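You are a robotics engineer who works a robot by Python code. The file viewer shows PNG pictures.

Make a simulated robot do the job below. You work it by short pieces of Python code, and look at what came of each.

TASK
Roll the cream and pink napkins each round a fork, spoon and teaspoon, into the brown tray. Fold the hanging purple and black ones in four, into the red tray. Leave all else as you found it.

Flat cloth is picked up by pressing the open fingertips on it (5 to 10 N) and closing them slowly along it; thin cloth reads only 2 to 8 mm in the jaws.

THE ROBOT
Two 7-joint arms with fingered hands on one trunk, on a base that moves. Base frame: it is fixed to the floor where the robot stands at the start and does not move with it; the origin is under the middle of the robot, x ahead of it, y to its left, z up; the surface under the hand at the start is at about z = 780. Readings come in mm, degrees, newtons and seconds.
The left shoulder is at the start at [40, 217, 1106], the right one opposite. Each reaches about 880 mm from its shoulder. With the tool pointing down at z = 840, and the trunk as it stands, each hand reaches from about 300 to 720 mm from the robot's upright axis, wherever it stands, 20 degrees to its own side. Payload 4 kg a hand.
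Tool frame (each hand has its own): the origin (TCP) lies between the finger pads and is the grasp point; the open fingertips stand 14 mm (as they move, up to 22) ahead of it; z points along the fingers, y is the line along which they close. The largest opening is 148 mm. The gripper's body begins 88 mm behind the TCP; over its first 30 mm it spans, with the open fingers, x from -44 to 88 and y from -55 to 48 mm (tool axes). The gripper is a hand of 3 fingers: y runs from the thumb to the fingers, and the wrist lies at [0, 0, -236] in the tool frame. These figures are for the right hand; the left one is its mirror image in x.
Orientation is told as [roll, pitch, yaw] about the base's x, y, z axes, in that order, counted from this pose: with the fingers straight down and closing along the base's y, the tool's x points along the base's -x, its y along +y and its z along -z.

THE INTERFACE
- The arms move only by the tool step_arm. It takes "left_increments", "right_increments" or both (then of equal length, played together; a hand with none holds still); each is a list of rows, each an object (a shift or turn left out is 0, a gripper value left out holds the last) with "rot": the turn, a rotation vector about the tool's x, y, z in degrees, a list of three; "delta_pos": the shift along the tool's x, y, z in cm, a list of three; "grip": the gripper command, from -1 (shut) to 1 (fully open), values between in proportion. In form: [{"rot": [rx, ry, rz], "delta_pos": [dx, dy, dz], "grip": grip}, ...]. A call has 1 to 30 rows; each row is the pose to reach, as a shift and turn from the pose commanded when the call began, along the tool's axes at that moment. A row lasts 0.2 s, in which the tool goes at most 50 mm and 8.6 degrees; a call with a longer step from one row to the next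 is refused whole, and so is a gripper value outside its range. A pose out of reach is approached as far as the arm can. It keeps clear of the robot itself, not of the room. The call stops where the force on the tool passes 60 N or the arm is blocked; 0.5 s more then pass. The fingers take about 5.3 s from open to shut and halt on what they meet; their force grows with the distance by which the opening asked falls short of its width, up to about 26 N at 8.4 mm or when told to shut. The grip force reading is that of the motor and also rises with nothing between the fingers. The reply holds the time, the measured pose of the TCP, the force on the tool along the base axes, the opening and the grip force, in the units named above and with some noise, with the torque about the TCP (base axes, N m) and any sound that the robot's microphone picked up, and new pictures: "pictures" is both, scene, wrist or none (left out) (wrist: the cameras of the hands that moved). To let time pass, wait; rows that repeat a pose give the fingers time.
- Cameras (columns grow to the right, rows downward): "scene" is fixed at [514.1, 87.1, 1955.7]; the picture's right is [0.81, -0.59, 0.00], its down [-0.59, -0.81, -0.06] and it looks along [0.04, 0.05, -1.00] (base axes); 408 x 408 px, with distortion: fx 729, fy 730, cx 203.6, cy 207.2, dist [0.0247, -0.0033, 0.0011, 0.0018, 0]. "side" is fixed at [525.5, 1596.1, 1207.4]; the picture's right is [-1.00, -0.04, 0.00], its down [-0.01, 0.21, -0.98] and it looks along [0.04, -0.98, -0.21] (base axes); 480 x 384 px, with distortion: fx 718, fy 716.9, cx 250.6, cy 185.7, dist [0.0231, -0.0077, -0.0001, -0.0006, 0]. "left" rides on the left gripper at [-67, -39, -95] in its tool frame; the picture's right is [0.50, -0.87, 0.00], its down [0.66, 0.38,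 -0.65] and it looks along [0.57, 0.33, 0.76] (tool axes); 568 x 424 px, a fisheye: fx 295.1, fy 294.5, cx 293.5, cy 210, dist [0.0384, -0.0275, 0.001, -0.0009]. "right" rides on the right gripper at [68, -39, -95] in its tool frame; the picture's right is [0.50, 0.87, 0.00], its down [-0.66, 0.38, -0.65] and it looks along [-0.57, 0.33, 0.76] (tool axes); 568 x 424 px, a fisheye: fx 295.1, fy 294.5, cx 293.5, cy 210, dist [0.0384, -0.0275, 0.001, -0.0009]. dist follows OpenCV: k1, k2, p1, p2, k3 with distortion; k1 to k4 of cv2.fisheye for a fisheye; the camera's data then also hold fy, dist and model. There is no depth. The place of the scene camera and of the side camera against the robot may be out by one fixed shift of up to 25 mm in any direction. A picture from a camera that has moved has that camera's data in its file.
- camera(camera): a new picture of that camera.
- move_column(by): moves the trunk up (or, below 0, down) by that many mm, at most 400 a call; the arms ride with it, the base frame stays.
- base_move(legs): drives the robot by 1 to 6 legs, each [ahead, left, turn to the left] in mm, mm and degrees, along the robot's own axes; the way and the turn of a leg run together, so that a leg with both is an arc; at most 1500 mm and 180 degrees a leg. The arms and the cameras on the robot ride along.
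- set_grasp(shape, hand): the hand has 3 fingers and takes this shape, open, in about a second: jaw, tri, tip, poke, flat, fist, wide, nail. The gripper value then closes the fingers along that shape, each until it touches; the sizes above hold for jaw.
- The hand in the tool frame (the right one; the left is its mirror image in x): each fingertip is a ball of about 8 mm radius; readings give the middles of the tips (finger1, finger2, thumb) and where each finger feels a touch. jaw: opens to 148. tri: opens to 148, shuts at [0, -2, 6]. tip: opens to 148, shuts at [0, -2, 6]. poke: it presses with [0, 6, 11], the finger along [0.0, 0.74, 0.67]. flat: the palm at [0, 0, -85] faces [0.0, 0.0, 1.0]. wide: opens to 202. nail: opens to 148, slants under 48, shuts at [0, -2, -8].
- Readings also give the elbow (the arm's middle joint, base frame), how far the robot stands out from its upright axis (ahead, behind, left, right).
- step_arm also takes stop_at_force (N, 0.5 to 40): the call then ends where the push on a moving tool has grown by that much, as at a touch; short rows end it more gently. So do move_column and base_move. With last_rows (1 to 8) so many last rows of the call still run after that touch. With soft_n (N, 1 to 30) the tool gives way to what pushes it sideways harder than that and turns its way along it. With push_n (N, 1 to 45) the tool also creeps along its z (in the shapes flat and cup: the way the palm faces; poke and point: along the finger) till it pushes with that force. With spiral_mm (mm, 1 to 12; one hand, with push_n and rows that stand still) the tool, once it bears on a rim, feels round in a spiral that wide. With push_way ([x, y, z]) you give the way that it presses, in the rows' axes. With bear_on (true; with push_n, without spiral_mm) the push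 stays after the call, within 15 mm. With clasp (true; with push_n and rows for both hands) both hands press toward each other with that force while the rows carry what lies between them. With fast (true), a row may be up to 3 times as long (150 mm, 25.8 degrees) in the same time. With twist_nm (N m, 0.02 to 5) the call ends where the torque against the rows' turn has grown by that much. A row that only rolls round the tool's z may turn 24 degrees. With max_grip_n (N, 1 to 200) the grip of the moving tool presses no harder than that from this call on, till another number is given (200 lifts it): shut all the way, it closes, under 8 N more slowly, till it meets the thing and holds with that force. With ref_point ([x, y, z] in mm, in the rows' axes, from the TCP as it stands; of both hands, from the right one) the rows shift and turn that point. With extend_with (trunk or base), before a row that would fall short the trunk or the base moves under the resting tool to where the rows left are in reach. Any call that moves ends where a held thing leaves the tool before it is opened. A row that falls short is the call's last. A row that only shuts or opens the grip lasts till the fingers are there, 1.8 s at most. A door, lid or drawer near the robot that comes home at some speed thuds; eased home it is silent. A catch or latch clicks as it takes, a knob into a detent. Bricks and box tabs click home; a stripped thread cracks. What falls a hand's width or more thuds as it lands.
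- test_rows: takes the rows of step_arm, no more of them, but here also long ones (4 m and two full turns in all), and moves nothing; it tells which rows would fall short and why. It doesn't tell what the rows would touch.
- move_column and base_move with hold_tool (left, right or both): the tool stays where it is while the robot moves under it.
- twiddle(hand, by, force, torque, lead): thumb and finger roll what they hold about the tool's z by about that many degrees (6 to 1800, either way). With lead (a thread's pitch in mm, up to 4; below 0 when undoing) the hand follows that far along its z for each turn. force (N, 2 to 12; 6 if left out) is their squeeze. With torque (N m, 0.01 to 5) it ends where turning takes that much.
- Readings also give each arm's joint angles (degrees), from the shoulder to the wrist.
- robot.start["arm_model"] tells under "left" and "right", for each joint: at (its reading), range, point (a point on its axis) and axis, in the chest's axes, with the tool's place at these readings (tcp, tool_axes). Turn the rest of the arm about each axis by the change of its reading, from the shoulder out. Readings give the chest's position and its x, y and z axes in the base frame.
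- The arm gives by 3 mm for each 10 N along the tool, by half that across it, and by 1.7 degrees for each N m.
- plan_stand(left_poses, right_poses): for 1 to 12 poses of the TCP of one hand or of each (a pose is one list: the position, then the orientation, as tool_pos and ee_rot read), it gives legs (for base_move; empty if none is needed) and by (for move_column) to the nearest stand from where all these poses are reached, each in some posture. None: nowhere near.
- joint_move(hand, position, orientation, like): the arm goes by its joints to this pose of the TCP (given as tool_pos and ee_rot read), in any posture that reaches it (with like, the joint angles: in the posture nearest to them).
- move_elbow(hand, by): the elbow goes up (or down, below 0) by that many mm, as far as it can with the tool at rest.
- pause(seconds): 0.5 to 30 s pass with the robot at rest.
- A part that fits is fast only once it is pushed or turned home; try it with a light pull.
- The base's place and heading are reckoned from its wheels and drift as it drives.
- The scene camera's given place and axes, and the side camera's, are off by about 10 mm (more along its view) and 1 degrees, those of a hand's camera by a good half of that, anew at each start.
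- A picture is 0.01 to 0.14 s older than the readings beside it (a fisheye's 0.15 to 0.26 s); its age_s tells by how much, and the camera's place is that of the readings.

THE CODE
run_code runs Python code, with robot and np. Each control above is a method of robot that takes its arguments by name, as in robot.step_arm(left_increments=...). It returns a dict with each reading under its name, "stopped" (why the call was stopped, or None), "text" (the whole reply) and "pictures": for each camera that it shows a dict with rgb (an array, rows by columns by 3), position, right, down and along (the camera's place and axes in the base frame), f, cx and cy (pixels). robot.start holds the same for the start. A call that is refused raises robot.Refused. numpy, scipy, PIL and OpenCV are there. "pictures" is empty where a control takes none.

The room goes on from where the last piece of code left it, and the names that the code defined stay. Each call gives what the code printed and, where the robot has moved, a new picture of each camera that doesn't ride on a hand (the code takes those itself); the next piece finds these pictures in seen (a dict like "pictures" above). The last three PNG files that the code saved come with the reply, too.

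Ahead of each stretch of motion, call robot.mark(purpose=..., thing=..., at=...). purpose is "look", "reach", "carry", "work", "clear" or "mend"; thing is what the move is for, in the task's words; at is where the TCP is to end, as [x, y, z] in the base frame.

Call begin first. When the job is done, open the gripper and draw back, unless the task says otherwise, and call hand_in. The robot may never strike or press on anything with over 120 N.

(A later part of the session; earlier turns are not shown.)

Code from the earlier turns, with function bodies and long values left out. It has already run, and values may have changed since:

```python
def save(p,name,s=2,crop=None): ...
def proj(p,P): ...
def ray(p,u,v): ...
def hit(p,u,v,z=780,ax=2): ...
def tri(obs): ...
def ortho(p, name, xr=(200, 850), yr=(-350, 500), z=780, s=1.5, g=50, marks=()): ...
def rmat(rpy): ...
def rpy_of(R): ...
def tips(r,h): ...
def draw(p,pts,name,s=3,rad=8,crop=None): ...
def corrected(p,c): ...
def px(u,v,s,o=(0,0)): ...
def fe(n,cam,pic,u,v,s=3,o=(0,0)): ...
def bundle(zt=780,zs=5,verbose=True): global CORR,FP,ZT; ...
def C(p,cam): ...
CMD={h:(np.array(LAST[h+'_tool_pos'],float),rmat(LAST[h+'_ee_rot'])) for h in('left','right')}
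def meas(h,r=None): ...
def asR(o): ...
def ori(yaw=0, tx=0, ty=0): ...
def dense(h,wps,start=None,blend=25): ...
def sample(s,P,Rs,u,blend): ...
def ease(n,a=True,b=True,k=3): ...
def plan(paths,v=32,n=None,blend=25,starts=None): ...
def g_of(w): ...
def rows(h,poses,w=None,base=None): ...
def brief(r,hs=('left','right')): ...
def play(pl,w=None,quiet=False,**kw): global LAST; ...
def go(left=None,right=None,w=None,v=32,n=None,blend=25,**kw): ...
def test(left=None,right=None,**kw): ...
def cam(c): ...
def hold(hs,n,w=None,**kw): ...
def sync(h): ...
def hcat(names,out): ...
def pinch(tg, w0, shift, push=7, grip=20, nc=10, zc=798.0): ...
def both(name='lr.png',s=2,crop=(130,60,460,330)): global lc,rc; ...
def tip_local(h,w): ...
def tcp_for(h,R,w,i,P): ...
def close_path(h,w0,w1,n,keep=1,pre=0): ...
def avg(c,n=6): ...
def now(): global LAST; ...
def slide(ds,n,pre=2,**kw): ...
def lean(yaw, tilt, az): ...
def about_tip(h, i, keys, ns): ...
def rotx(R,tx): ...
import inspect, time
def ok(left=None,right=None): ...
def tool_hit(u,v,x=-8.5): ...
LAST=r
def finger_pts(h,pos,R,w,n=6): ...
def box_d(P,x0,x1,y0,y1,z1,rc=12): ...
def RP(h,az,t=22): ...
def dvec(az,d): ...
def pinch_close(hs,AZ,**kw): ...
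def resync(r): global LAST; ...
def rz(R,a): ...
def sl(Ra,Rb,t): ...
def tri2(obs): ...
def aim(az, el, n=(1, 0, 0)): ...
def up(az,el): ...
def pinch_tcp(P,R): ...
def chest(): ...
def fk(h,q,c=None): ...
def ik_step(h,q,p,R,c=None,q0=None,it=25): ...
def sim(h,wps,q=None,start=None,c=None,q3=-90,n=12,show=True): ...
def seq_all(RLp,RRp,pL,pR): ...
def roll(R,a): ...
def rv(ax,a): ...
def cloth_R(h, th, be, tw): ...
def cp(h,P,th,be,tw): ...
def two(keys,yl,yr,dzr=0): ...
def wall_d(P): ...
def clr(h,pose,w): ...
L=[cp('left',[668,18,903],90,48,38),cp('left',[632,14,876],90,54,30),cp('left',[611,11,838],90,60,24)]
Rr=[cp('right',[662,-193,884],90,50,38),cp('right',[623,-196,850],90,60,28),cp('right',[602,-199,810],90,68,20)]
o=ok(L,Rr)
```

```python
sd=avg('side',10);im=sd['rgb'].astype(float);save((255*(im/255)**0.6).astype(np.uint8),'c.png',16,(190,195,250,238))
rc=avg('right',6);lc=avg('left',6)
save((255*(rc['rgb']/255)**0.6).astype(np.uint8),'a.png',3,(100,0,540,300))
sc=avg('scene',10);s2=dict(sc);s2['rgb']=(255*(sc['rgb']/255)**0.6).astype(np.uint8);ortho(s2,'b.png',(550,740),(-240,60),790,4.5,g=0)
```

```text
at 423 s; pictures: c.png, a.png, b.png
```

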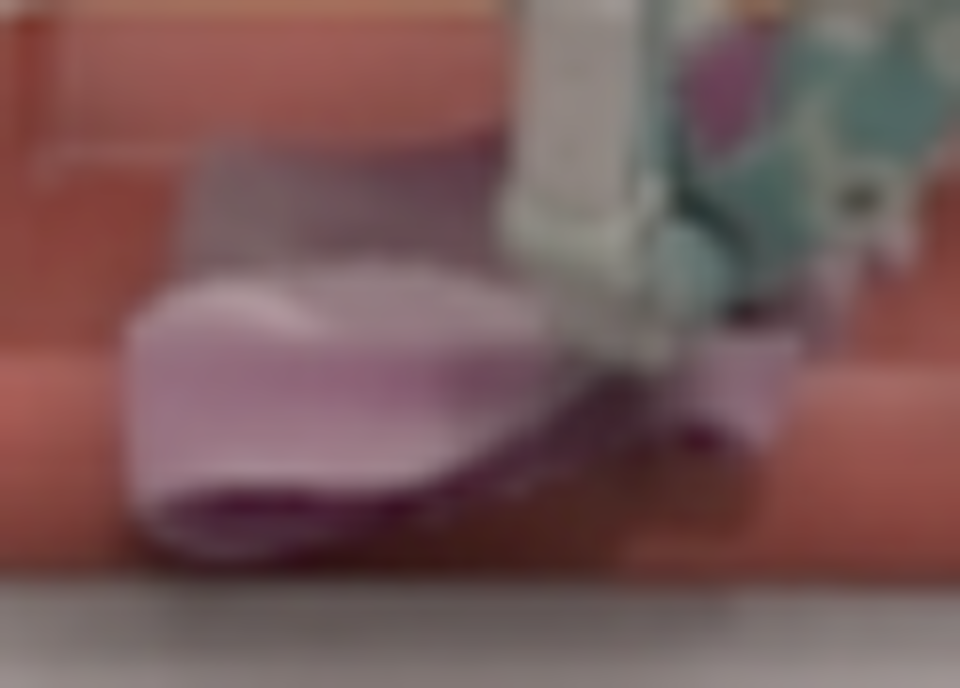

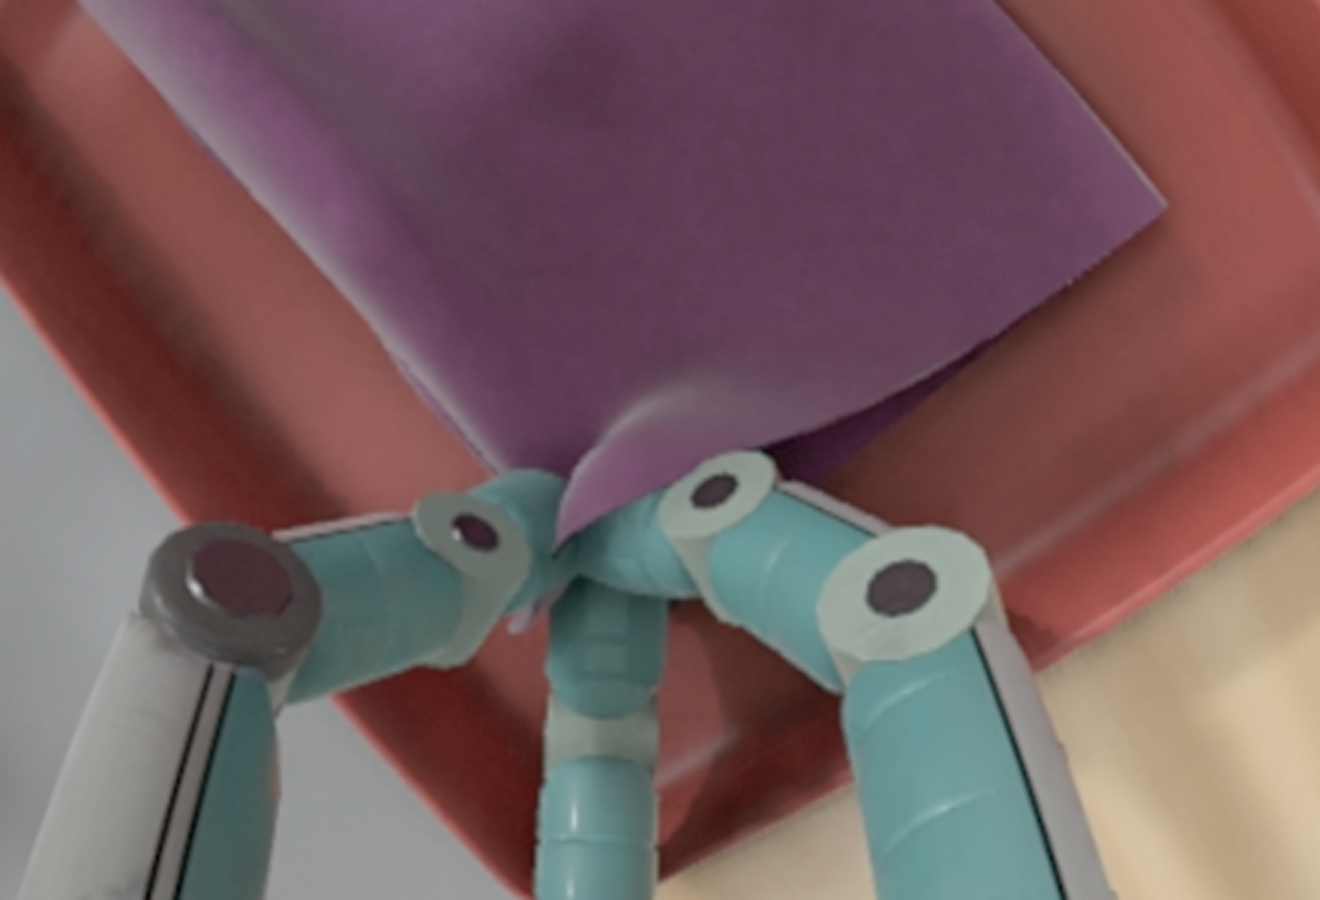

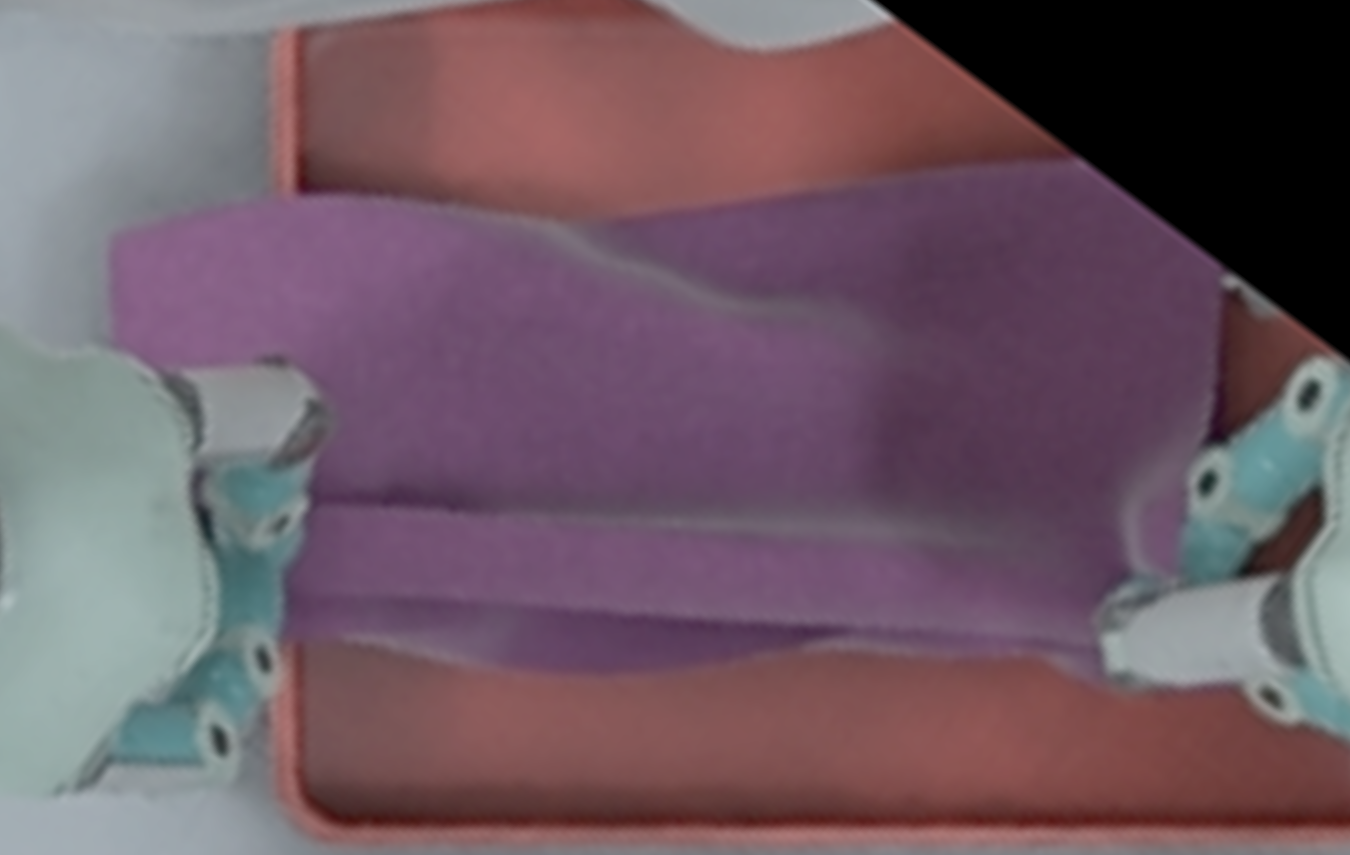

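```python
robot.mark(purpose='mend',thing='purple napkin',at=[503,24,1020])
L=[cp('left',[632,16,900],90,52,32),cp('left',[610,21,1000],90,45,38),cp('left',[560,21,1064],90,45,38),cp('left',[515,21,1058],90,45,38),cp('left',[500,21,1022],90,45,38)]
Rr=[cp('right',[628,-194,882],90,55,30),cp('right',[610,-191,987],90,45,38),cp('right',[560,-191,1051],90,45,38),cp('right',[515,-191,1045],90,45,38),cp('right',[496,-191,1009],90,45,38)]
o=ok(L,Rr);print(o[1].split('\n')[0][:300])
if o[0]:
    r=go(left=L,right=Rr,w={'left':0,'right':0},v=24,blend=25)
    time.sleep(2)
    both('lr.png',2,(80,0,520,320))
    sd=avg('side',3);save(sd,'c.png',6,(170,80,340,245))
```

```text
every row is in reach
t 426.8 stopped: None
  left [498.4, 24.3, 1023.7] [-45.1, 17.7, 41.3] F [1.0, 0.1, 1.8] w 7.8 gf 26.3
  right [495.3, -194.0, 1010.1] [-42.4, 24.0, 179.2] F [4.0, 1.6, -1.6] w 4.9 gf 26.3
  | left joints allow a turn about the tool's z of: [290.0, -200.0]
  | right joints allow a turn about the tool's z of: [270.0, -100.0]
at 428 s; pictures: scene, side, lr.png, c.png
```

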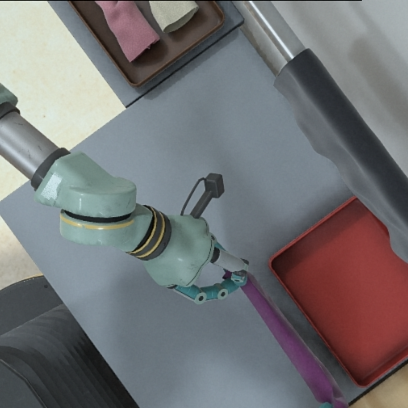

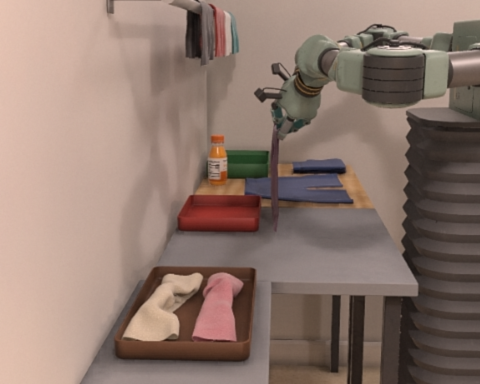

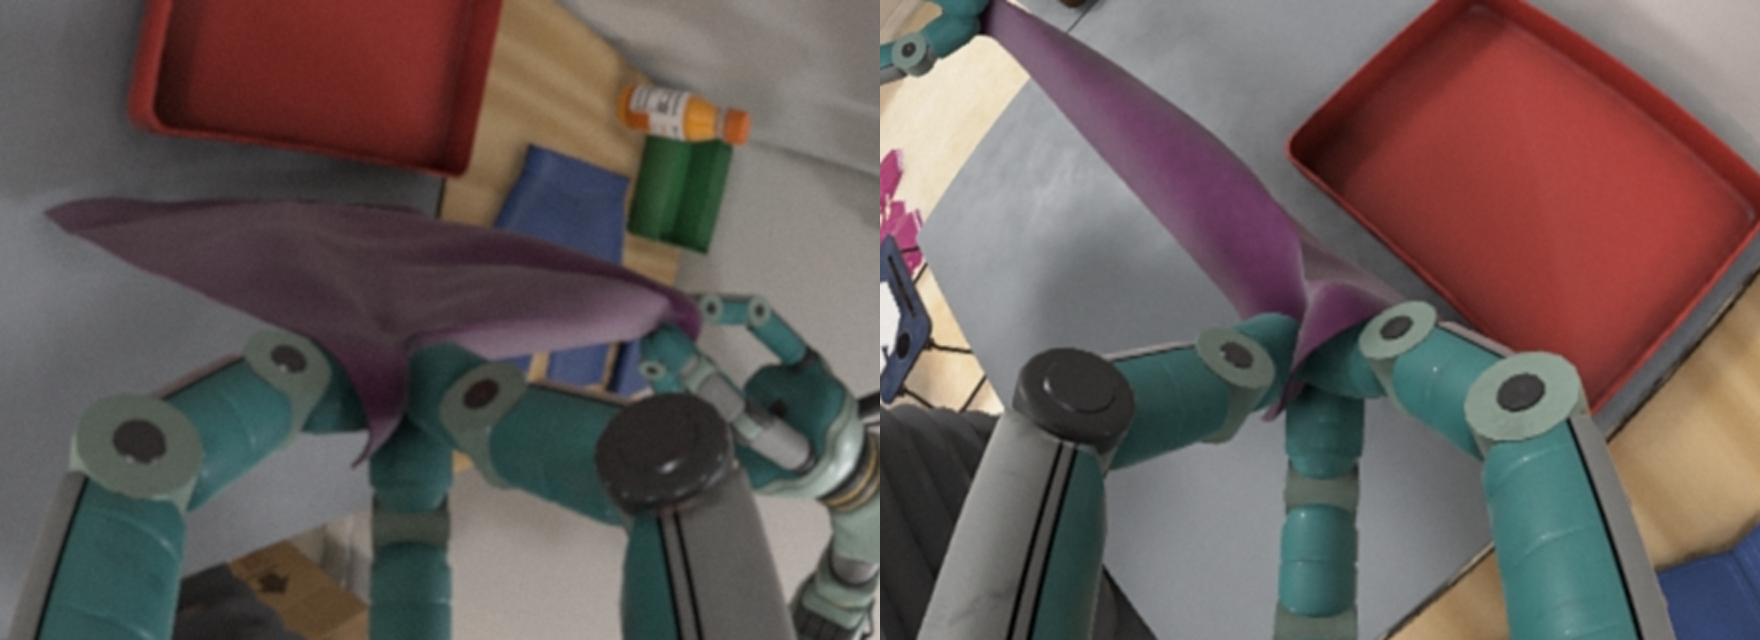

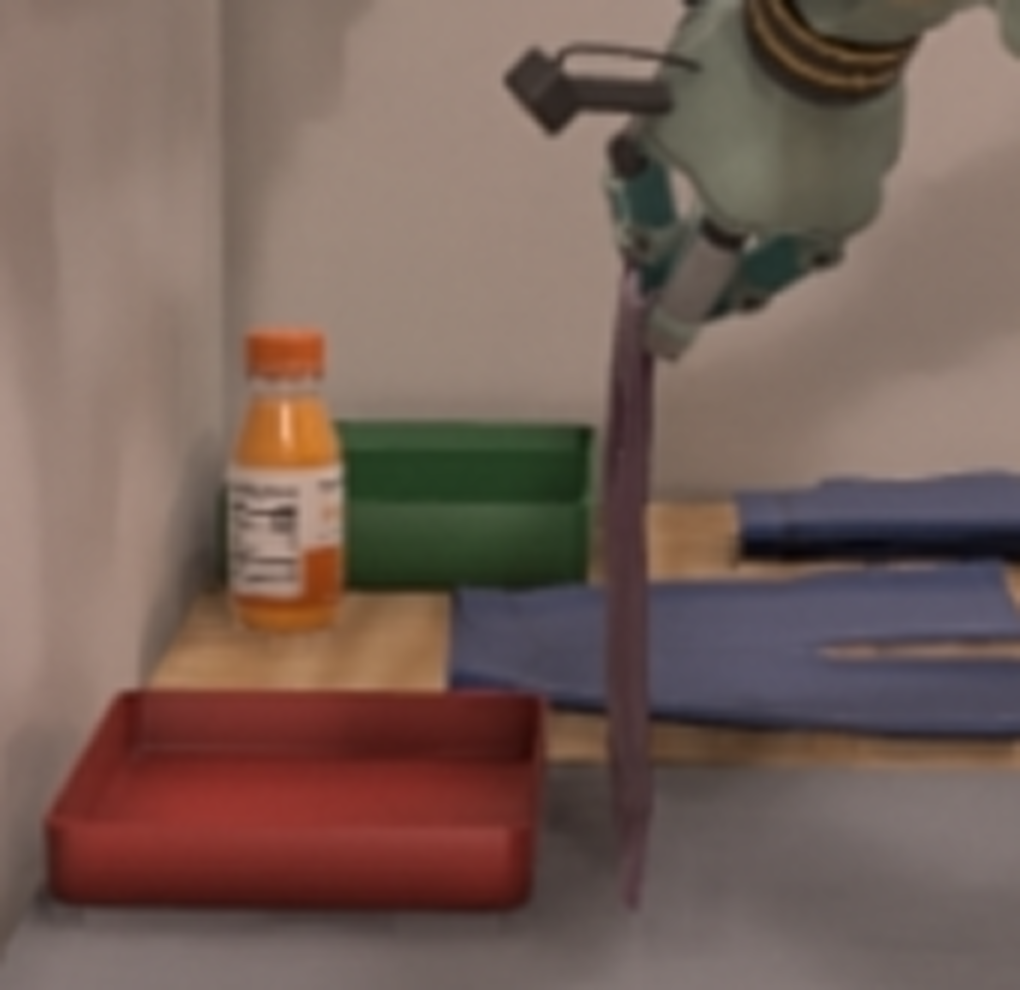

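```python
import inspect
print(CMD)
sd=cam('side'); save(sd,'c.png',4,(120,40,360,260))
sc=cam('scene'); save(sc,'b.png',2)
```

```text
{'left': (array([ 498.29198179,   23.74184666, 1023.67778148]), array([[-0.71558225, -0.62645873,  0.30901699],
       [-0.63017671,  0.38810187, -0.67249851],
       [ 0.30136249, -0.67596331, -0.67249851]])), 'right': (array([ 495.18079298, -194.09369181, 1010.73435026]), array([[ 0.91415518,  0.26235246,  0.30901699],
       [-0.0149718 , -0.73994702,  0.67249851],
       [ 0.40508784, -0.61939454, -0.67249851]]))}
at 428 s; pictures: c.png, b.png
```

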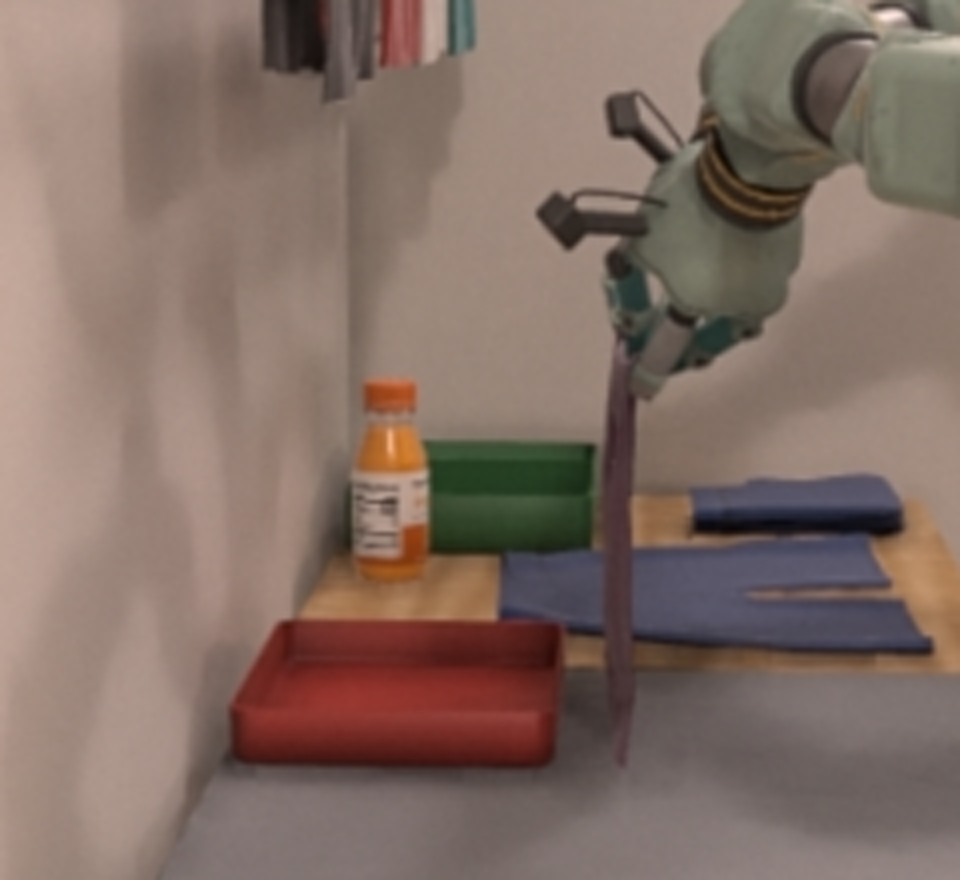

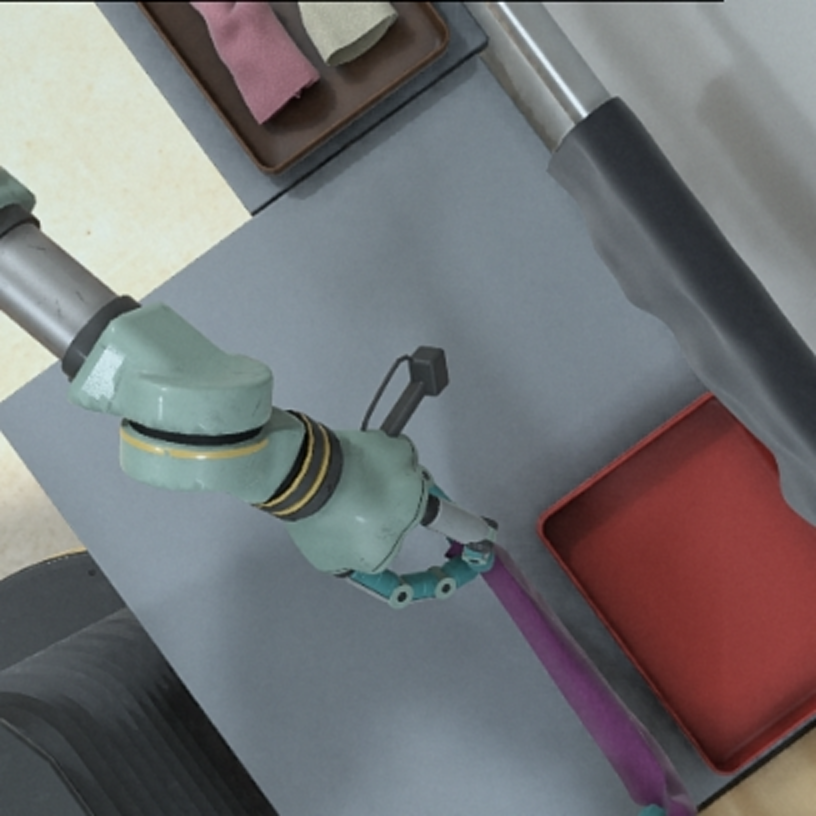

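```python
L,R=two([(505,1016),(560,1005),(620,975),(665,962)],21,-191,-13)
print(ok(L,R))
robot.mark(purpose='work',thing='purple napkin',at=[float(v) for v in L[-1][0]])
r=go(L,R,v=22)
sd=cam('side'); save(sd,'c.png',6,(160,90,310,245))
sc=cam('scene'); ortho(sc,'b.png',(520,760),(-270,70),790,3,g=20)
both()
```

```text
(True, 'every row is in reach\nleft fingertips at the last pose, as now bent (base frame): [[667.0, 28.0, 956.0], [659.0, 19.0, 961.0], [669.0, 18.0, 965.0]]\nright fingertips at the last pose, as now bent (base frame): [[672.0, -194.0, 948.0], [664.0, -198.0, 944.0], [663.0, -187.0, 952.0]]')
t 431.0 stopped: None
  left [663.4, 23.1, 963.3] [-45.1, 17.7, 41.2] F [0.9, 0.7, 1.6] w 7.8 gf 25.8
  right [664.1, -194.5, 950.2] [-42.3, 24.0, 179.3] F [3.2, 0.9, -1.5] w 4.7 gf 26.4
  | left joints allow a turn about the tool's z of: [150.0, -190.0]
  | right joints allow a turn about the tool's z of: [310.0, -60.0]
at 432 s; pictures: scene, side, c.png, b.png, lr.png
```

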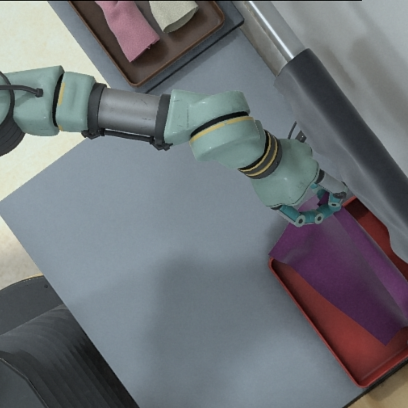

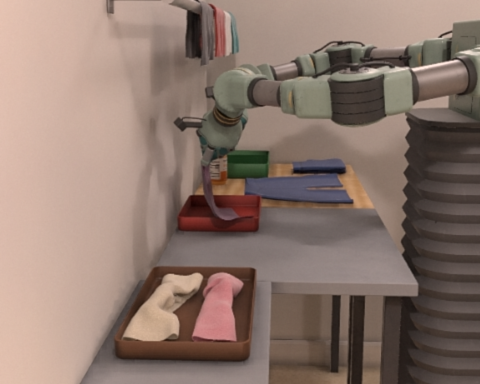

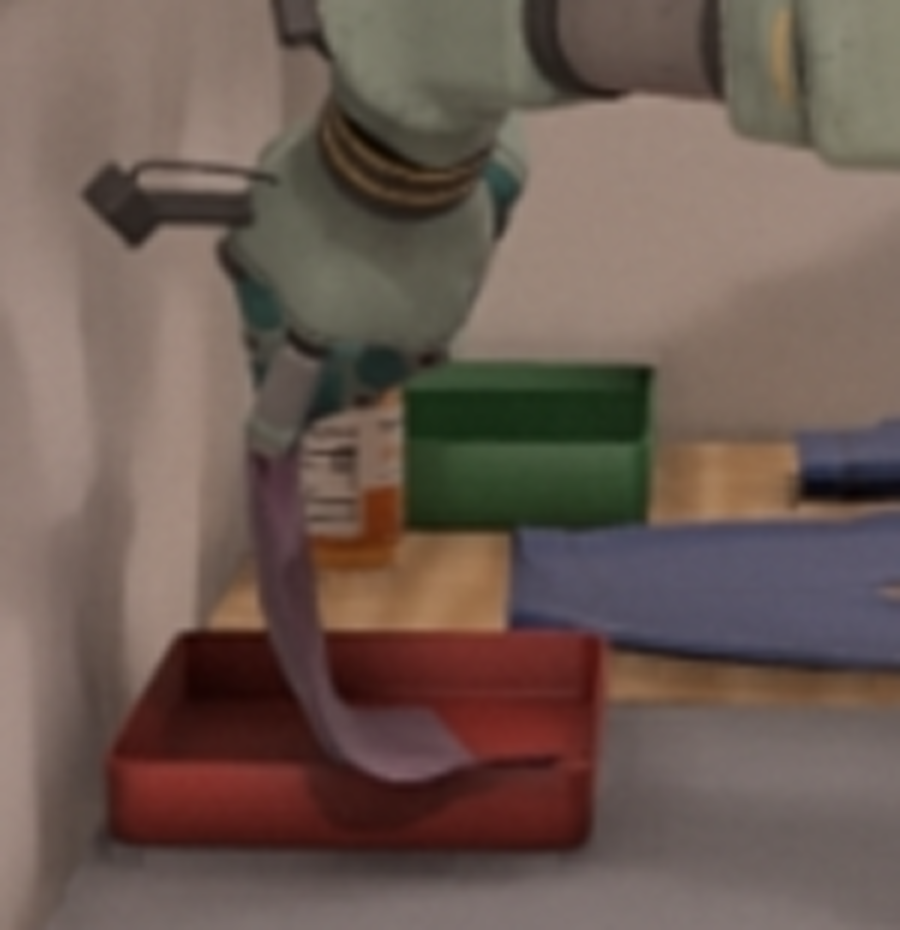

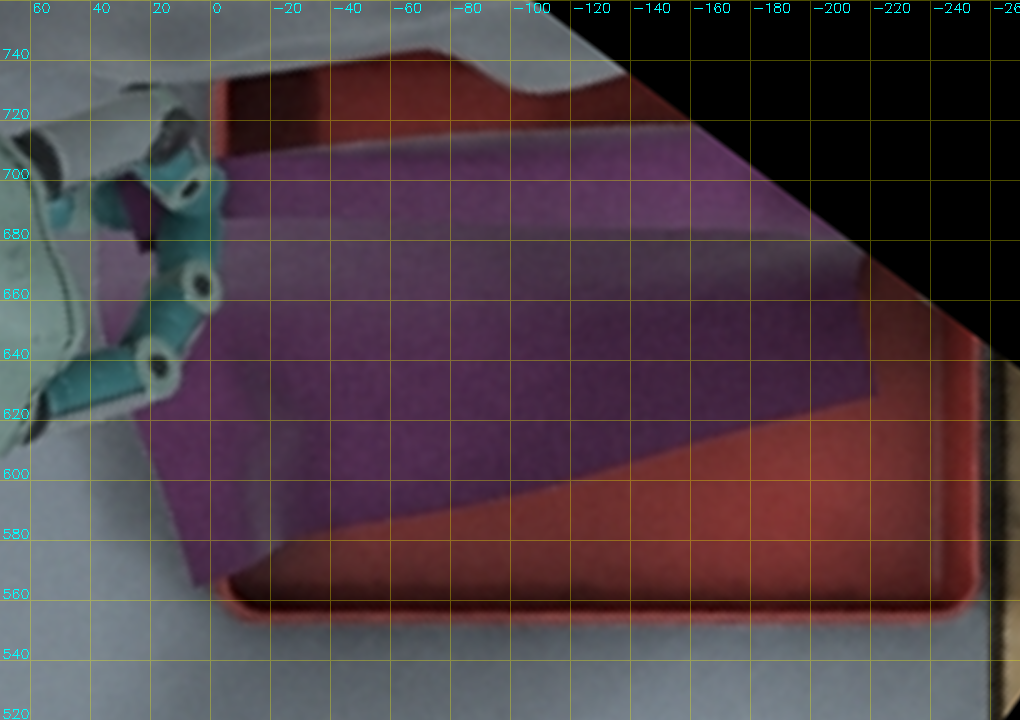

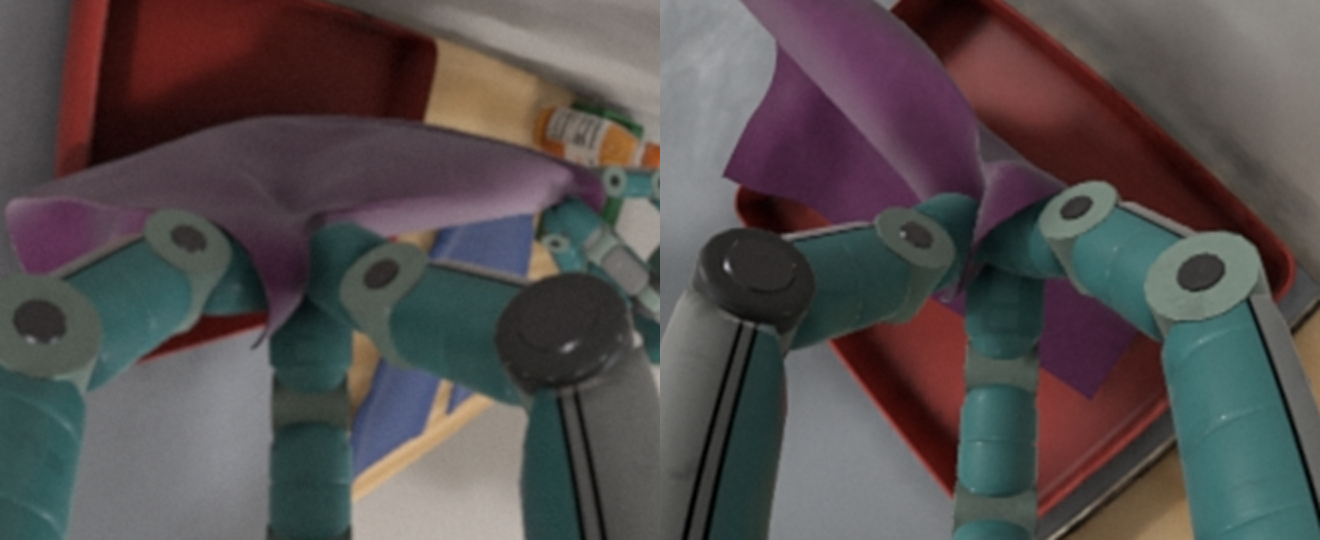

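```python
save(rc,'a.png',2); save(lc,'b.png',2); save(sd,'c.png',9,(185,130,270,235))
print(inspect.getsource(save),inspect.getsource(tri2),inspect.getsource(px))
print(tips(LAST,'left'),tips(LAST,'right'))
```

```text
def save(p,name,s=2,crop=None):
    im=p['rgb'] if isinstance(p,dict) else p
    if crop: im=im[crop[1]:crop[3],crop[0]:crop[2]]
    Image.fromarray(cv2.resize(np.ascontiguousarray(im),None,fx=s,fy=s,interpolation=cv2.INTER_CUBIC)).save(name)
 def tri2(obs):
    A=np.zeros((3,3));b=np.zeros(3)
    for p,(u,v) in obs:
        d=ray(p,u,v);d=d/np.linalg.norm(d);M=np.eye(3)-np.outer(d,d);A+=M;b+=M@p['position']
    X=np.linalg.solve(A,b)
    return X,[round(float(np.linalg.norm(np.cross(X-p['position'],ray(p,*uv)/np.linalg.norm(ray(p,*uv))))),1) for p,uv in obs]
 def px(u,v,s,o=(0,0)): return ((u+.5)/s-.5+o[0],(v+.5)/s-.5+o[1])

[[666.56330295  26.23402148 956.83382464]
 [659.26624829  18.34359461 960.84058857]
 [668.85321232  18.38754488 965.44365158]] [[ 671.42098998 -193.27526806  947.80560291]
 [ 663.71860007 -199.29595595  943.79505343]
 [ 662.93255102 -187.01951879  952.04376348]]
at 432 s; pictures: a.png, b.png, c.png
```

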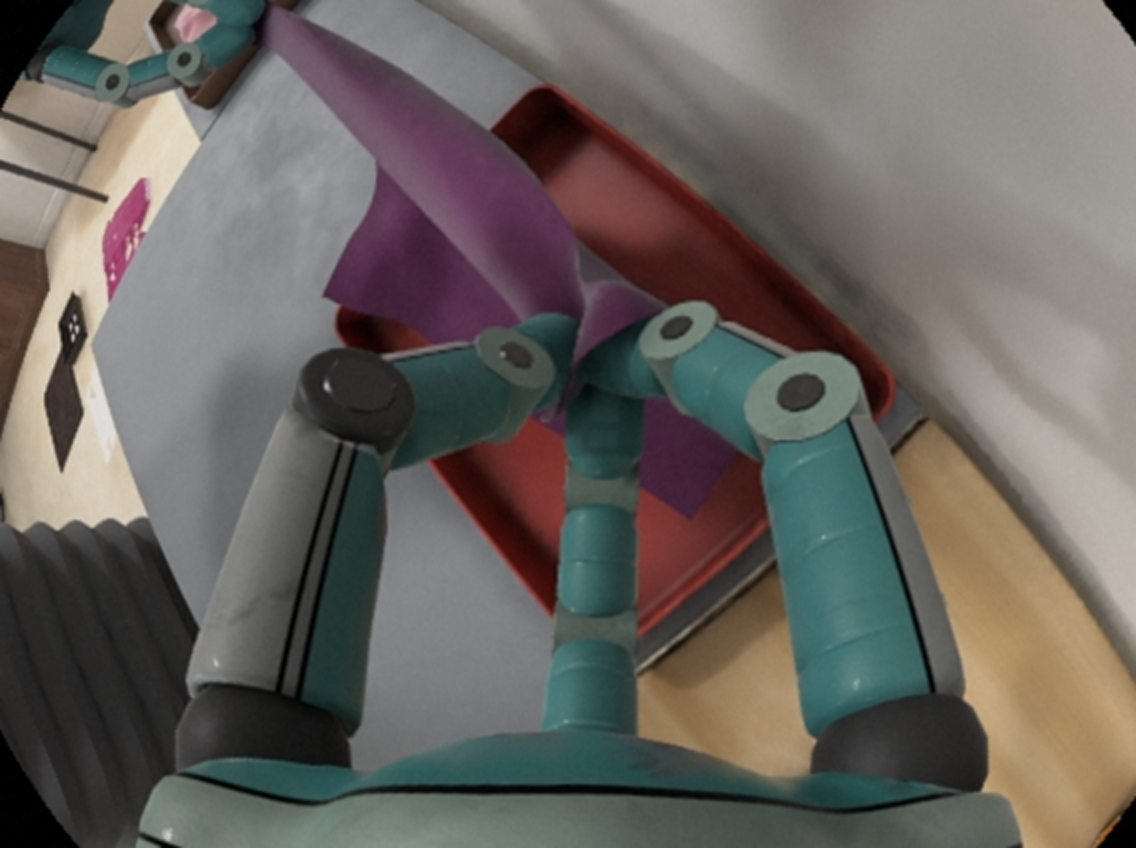

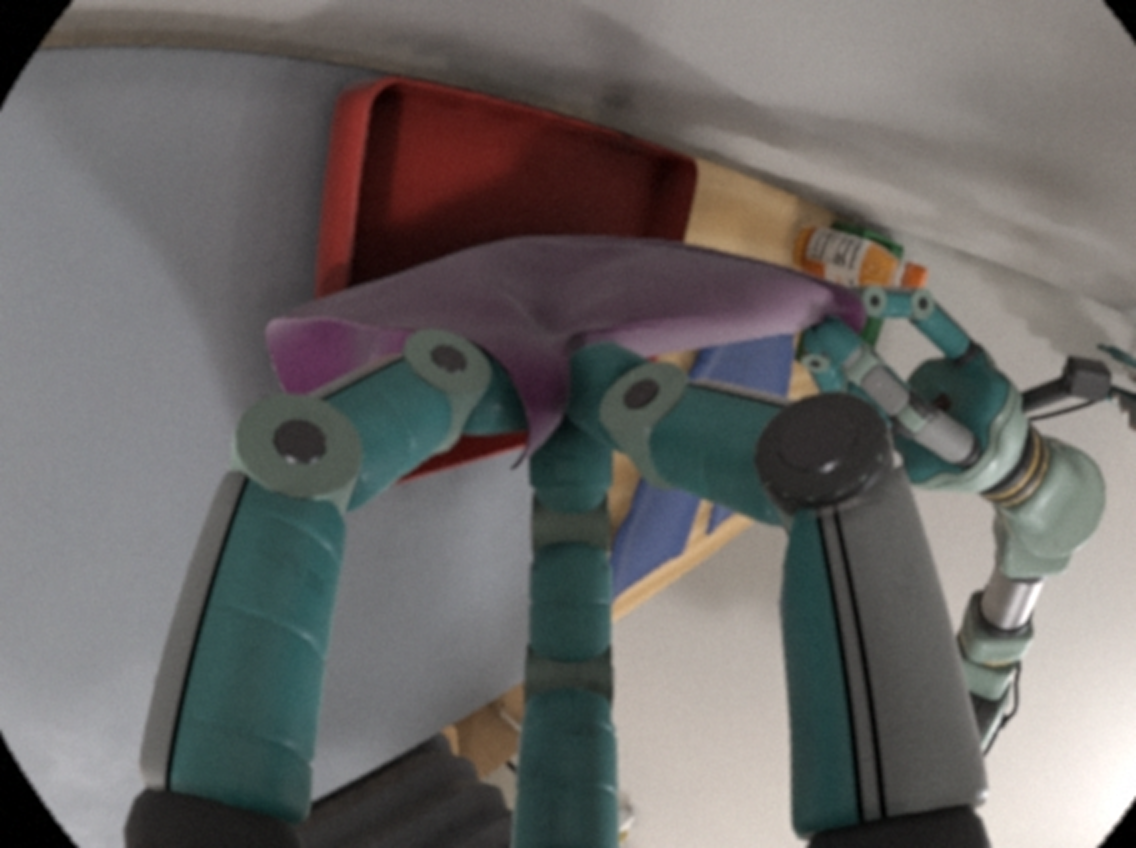

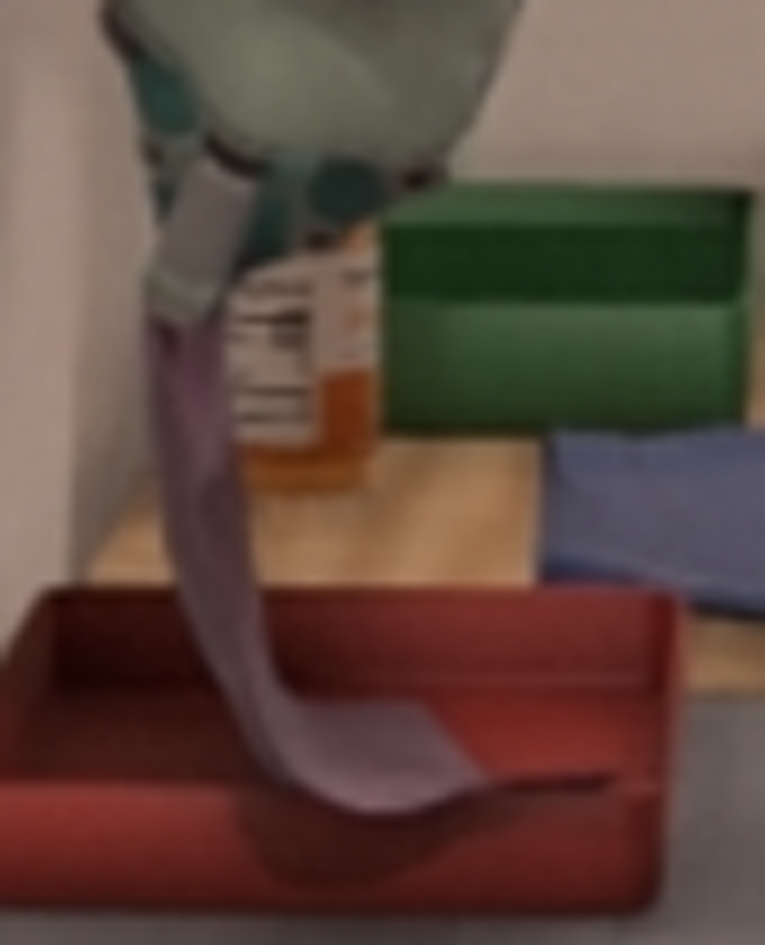

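```python
def u2(P): return proj(sc,np.array(P,float))
print(tri2([(rc,px(693,518,2)),(sc,u2([628,-222,790]))]), hit(rc,*px(693,518,2),785))
print(tri2([(rc,px(323,295,2)),(sc,u2([564.5,5.5,790]))]), hit(rc,*px(323,295,2),818))
print(tri2([(rc,px(693,518,2)),(sd,px(420,703,9,(185,130)))]))
print(tri2([(rc,px(323,295,2)),(sd,px(610,778,9,(185,130)))]))
ortho(rc,'a.png',(520,760),(-270,70),786,3,g=20)
for uv in [(610,778),(490,785),(380,812),(290,785),(240,680),(220,500),(190,330)]:
    d=ray(sd,*px(*uv,9,(185,130)));t=(35-sd['position'][1])/d[1];print((sd['position']+t*d).round(0))
```

```text
(array([ 629.23859288, -225.6178727 ,  776.91694487]), [0.2, 0.2]) [ 630.5758152  -226.06118143  785.        ]
(array([562.84173852,   7.36964251, 817.92285388]), [0.2, 0.2]) [562.71914607   7.20855666 818.        ]
(array([ 630.04277741, -226.04636595,  783.70873685]), [0.3, 0.3])
(array([564.98555833,   5.1871816 , 819.79509737]), [1.3, 1.3])
[565.  35. 827.]
[595.  35. 825.]
[623.  35. 817.]
[645.  35. 824.]
[657.  35. 851.]
[662.  35. 897.]
[669.  35. 939.]
at 432 s; pictures: a.png
```

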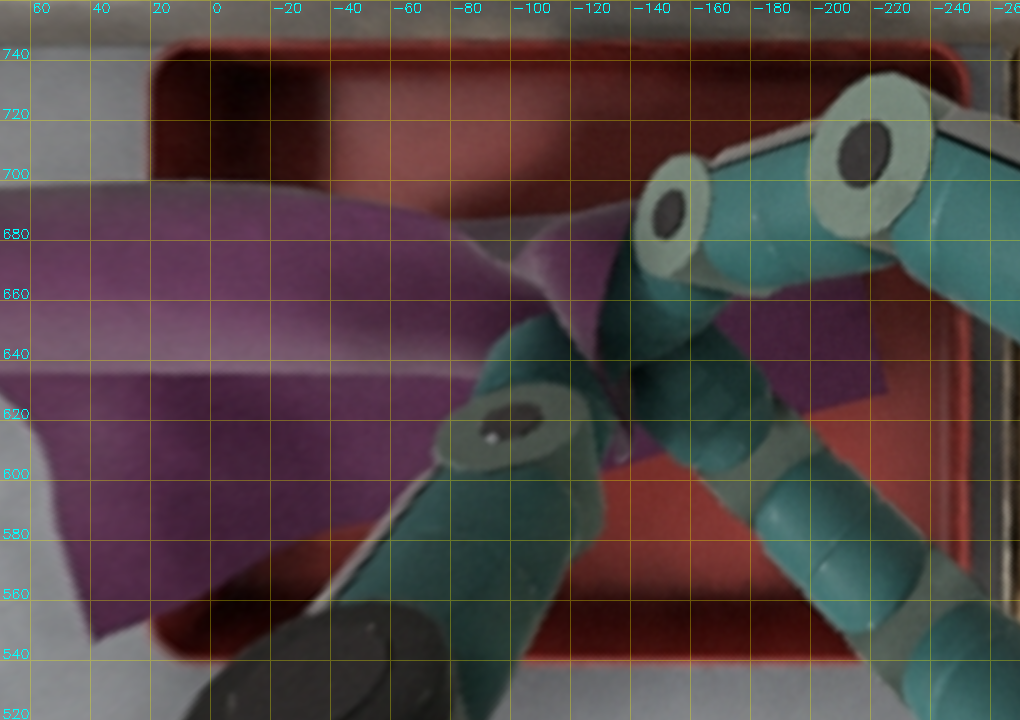

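```python
d=ray(sd,*px(85,195,6,(160,90)));t=(114-sd['position'][1])/d[1];print('cam tip',(sd['position']+t*d).round(0))
def pair(keys,D=211):
    L=[];R=[]
    for (pl,al),(xr,zr,ar) in keys:
        yr=pl[1]-np.sqrt(D**2-(pl[0]-xr)**2-(pl[2]-zr)**2)
        L.append(cp('left',pl,*al));R.append(cp('right',[xr,yr,zr],*ar))
    return L,R
A=(90,45,38)
L,R=pair([(((665,21,984),A),(658,998,A)),(((615,19,1018),A),(580,1008,A)),(((628,19,1010),A),(592,985,A)),(((655,19,988),A),(625,955,A)),(((678,19,962),A),(658,924,A))])
print([p[0].round(0) for p in R])
o=ok(L,R);print(o)
if o[0]:
    robot.mark(purpose='mend',thing='purple napkin',at=[float(v) for v in L[-1][0]])
    r=go(L,R,v=16,blend=12)
    sd=cam('side'); save(sd,'c.png',6,(160,90,310,245))
    sc=cam('scene'); ortho(sc,'b.png',(520,760),(-270,70),790,3,g=20)
    rc=cam('right');save(rc,'a.png',2)
```

```text
cam tip [ 727.  114. 1046.]
[array([ 657., -193., 1000.]), array([ 579., -192., 1010.]), array([ 591., -190.,  987.]), array([ 624., -190.,  957.]), array([ 657., -191.,  926.])]
(True, 'every row is in reach\nleft fingertips at the last pose, as now bent (base frame): [[680.0, 26.0, 956.0], [672.0, 17.0, 961.0], [682.0, 16.0, 965.0]]\nright fingertips at the last pose, as now bent (base frame): [[665.0, -191.0, 923.0], [657.0, -195.0, 919.0], [656.0, -183.0, 927.0]]')
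t 435.8 stopped: None
  left [676.7, 21.6, 963.2] [-45.1, 17.7, 41.2] F [1.0, 0.3, 1.5] w 7.8 gf 26.6
  right [657.2, -191.4, 924.8] [-42.4, 24.0, 179.2] F [3.8, 1.5, -1.4] w 4.7 gf 25.7
  | left joints allow a turn about the tool's z of: [150.0, -190.0]
  | right joints allow a turn about the tool's z of: [310.0, -70.0]
at 436 s; pictures: scene, side, c.png, b.png, a.png
```

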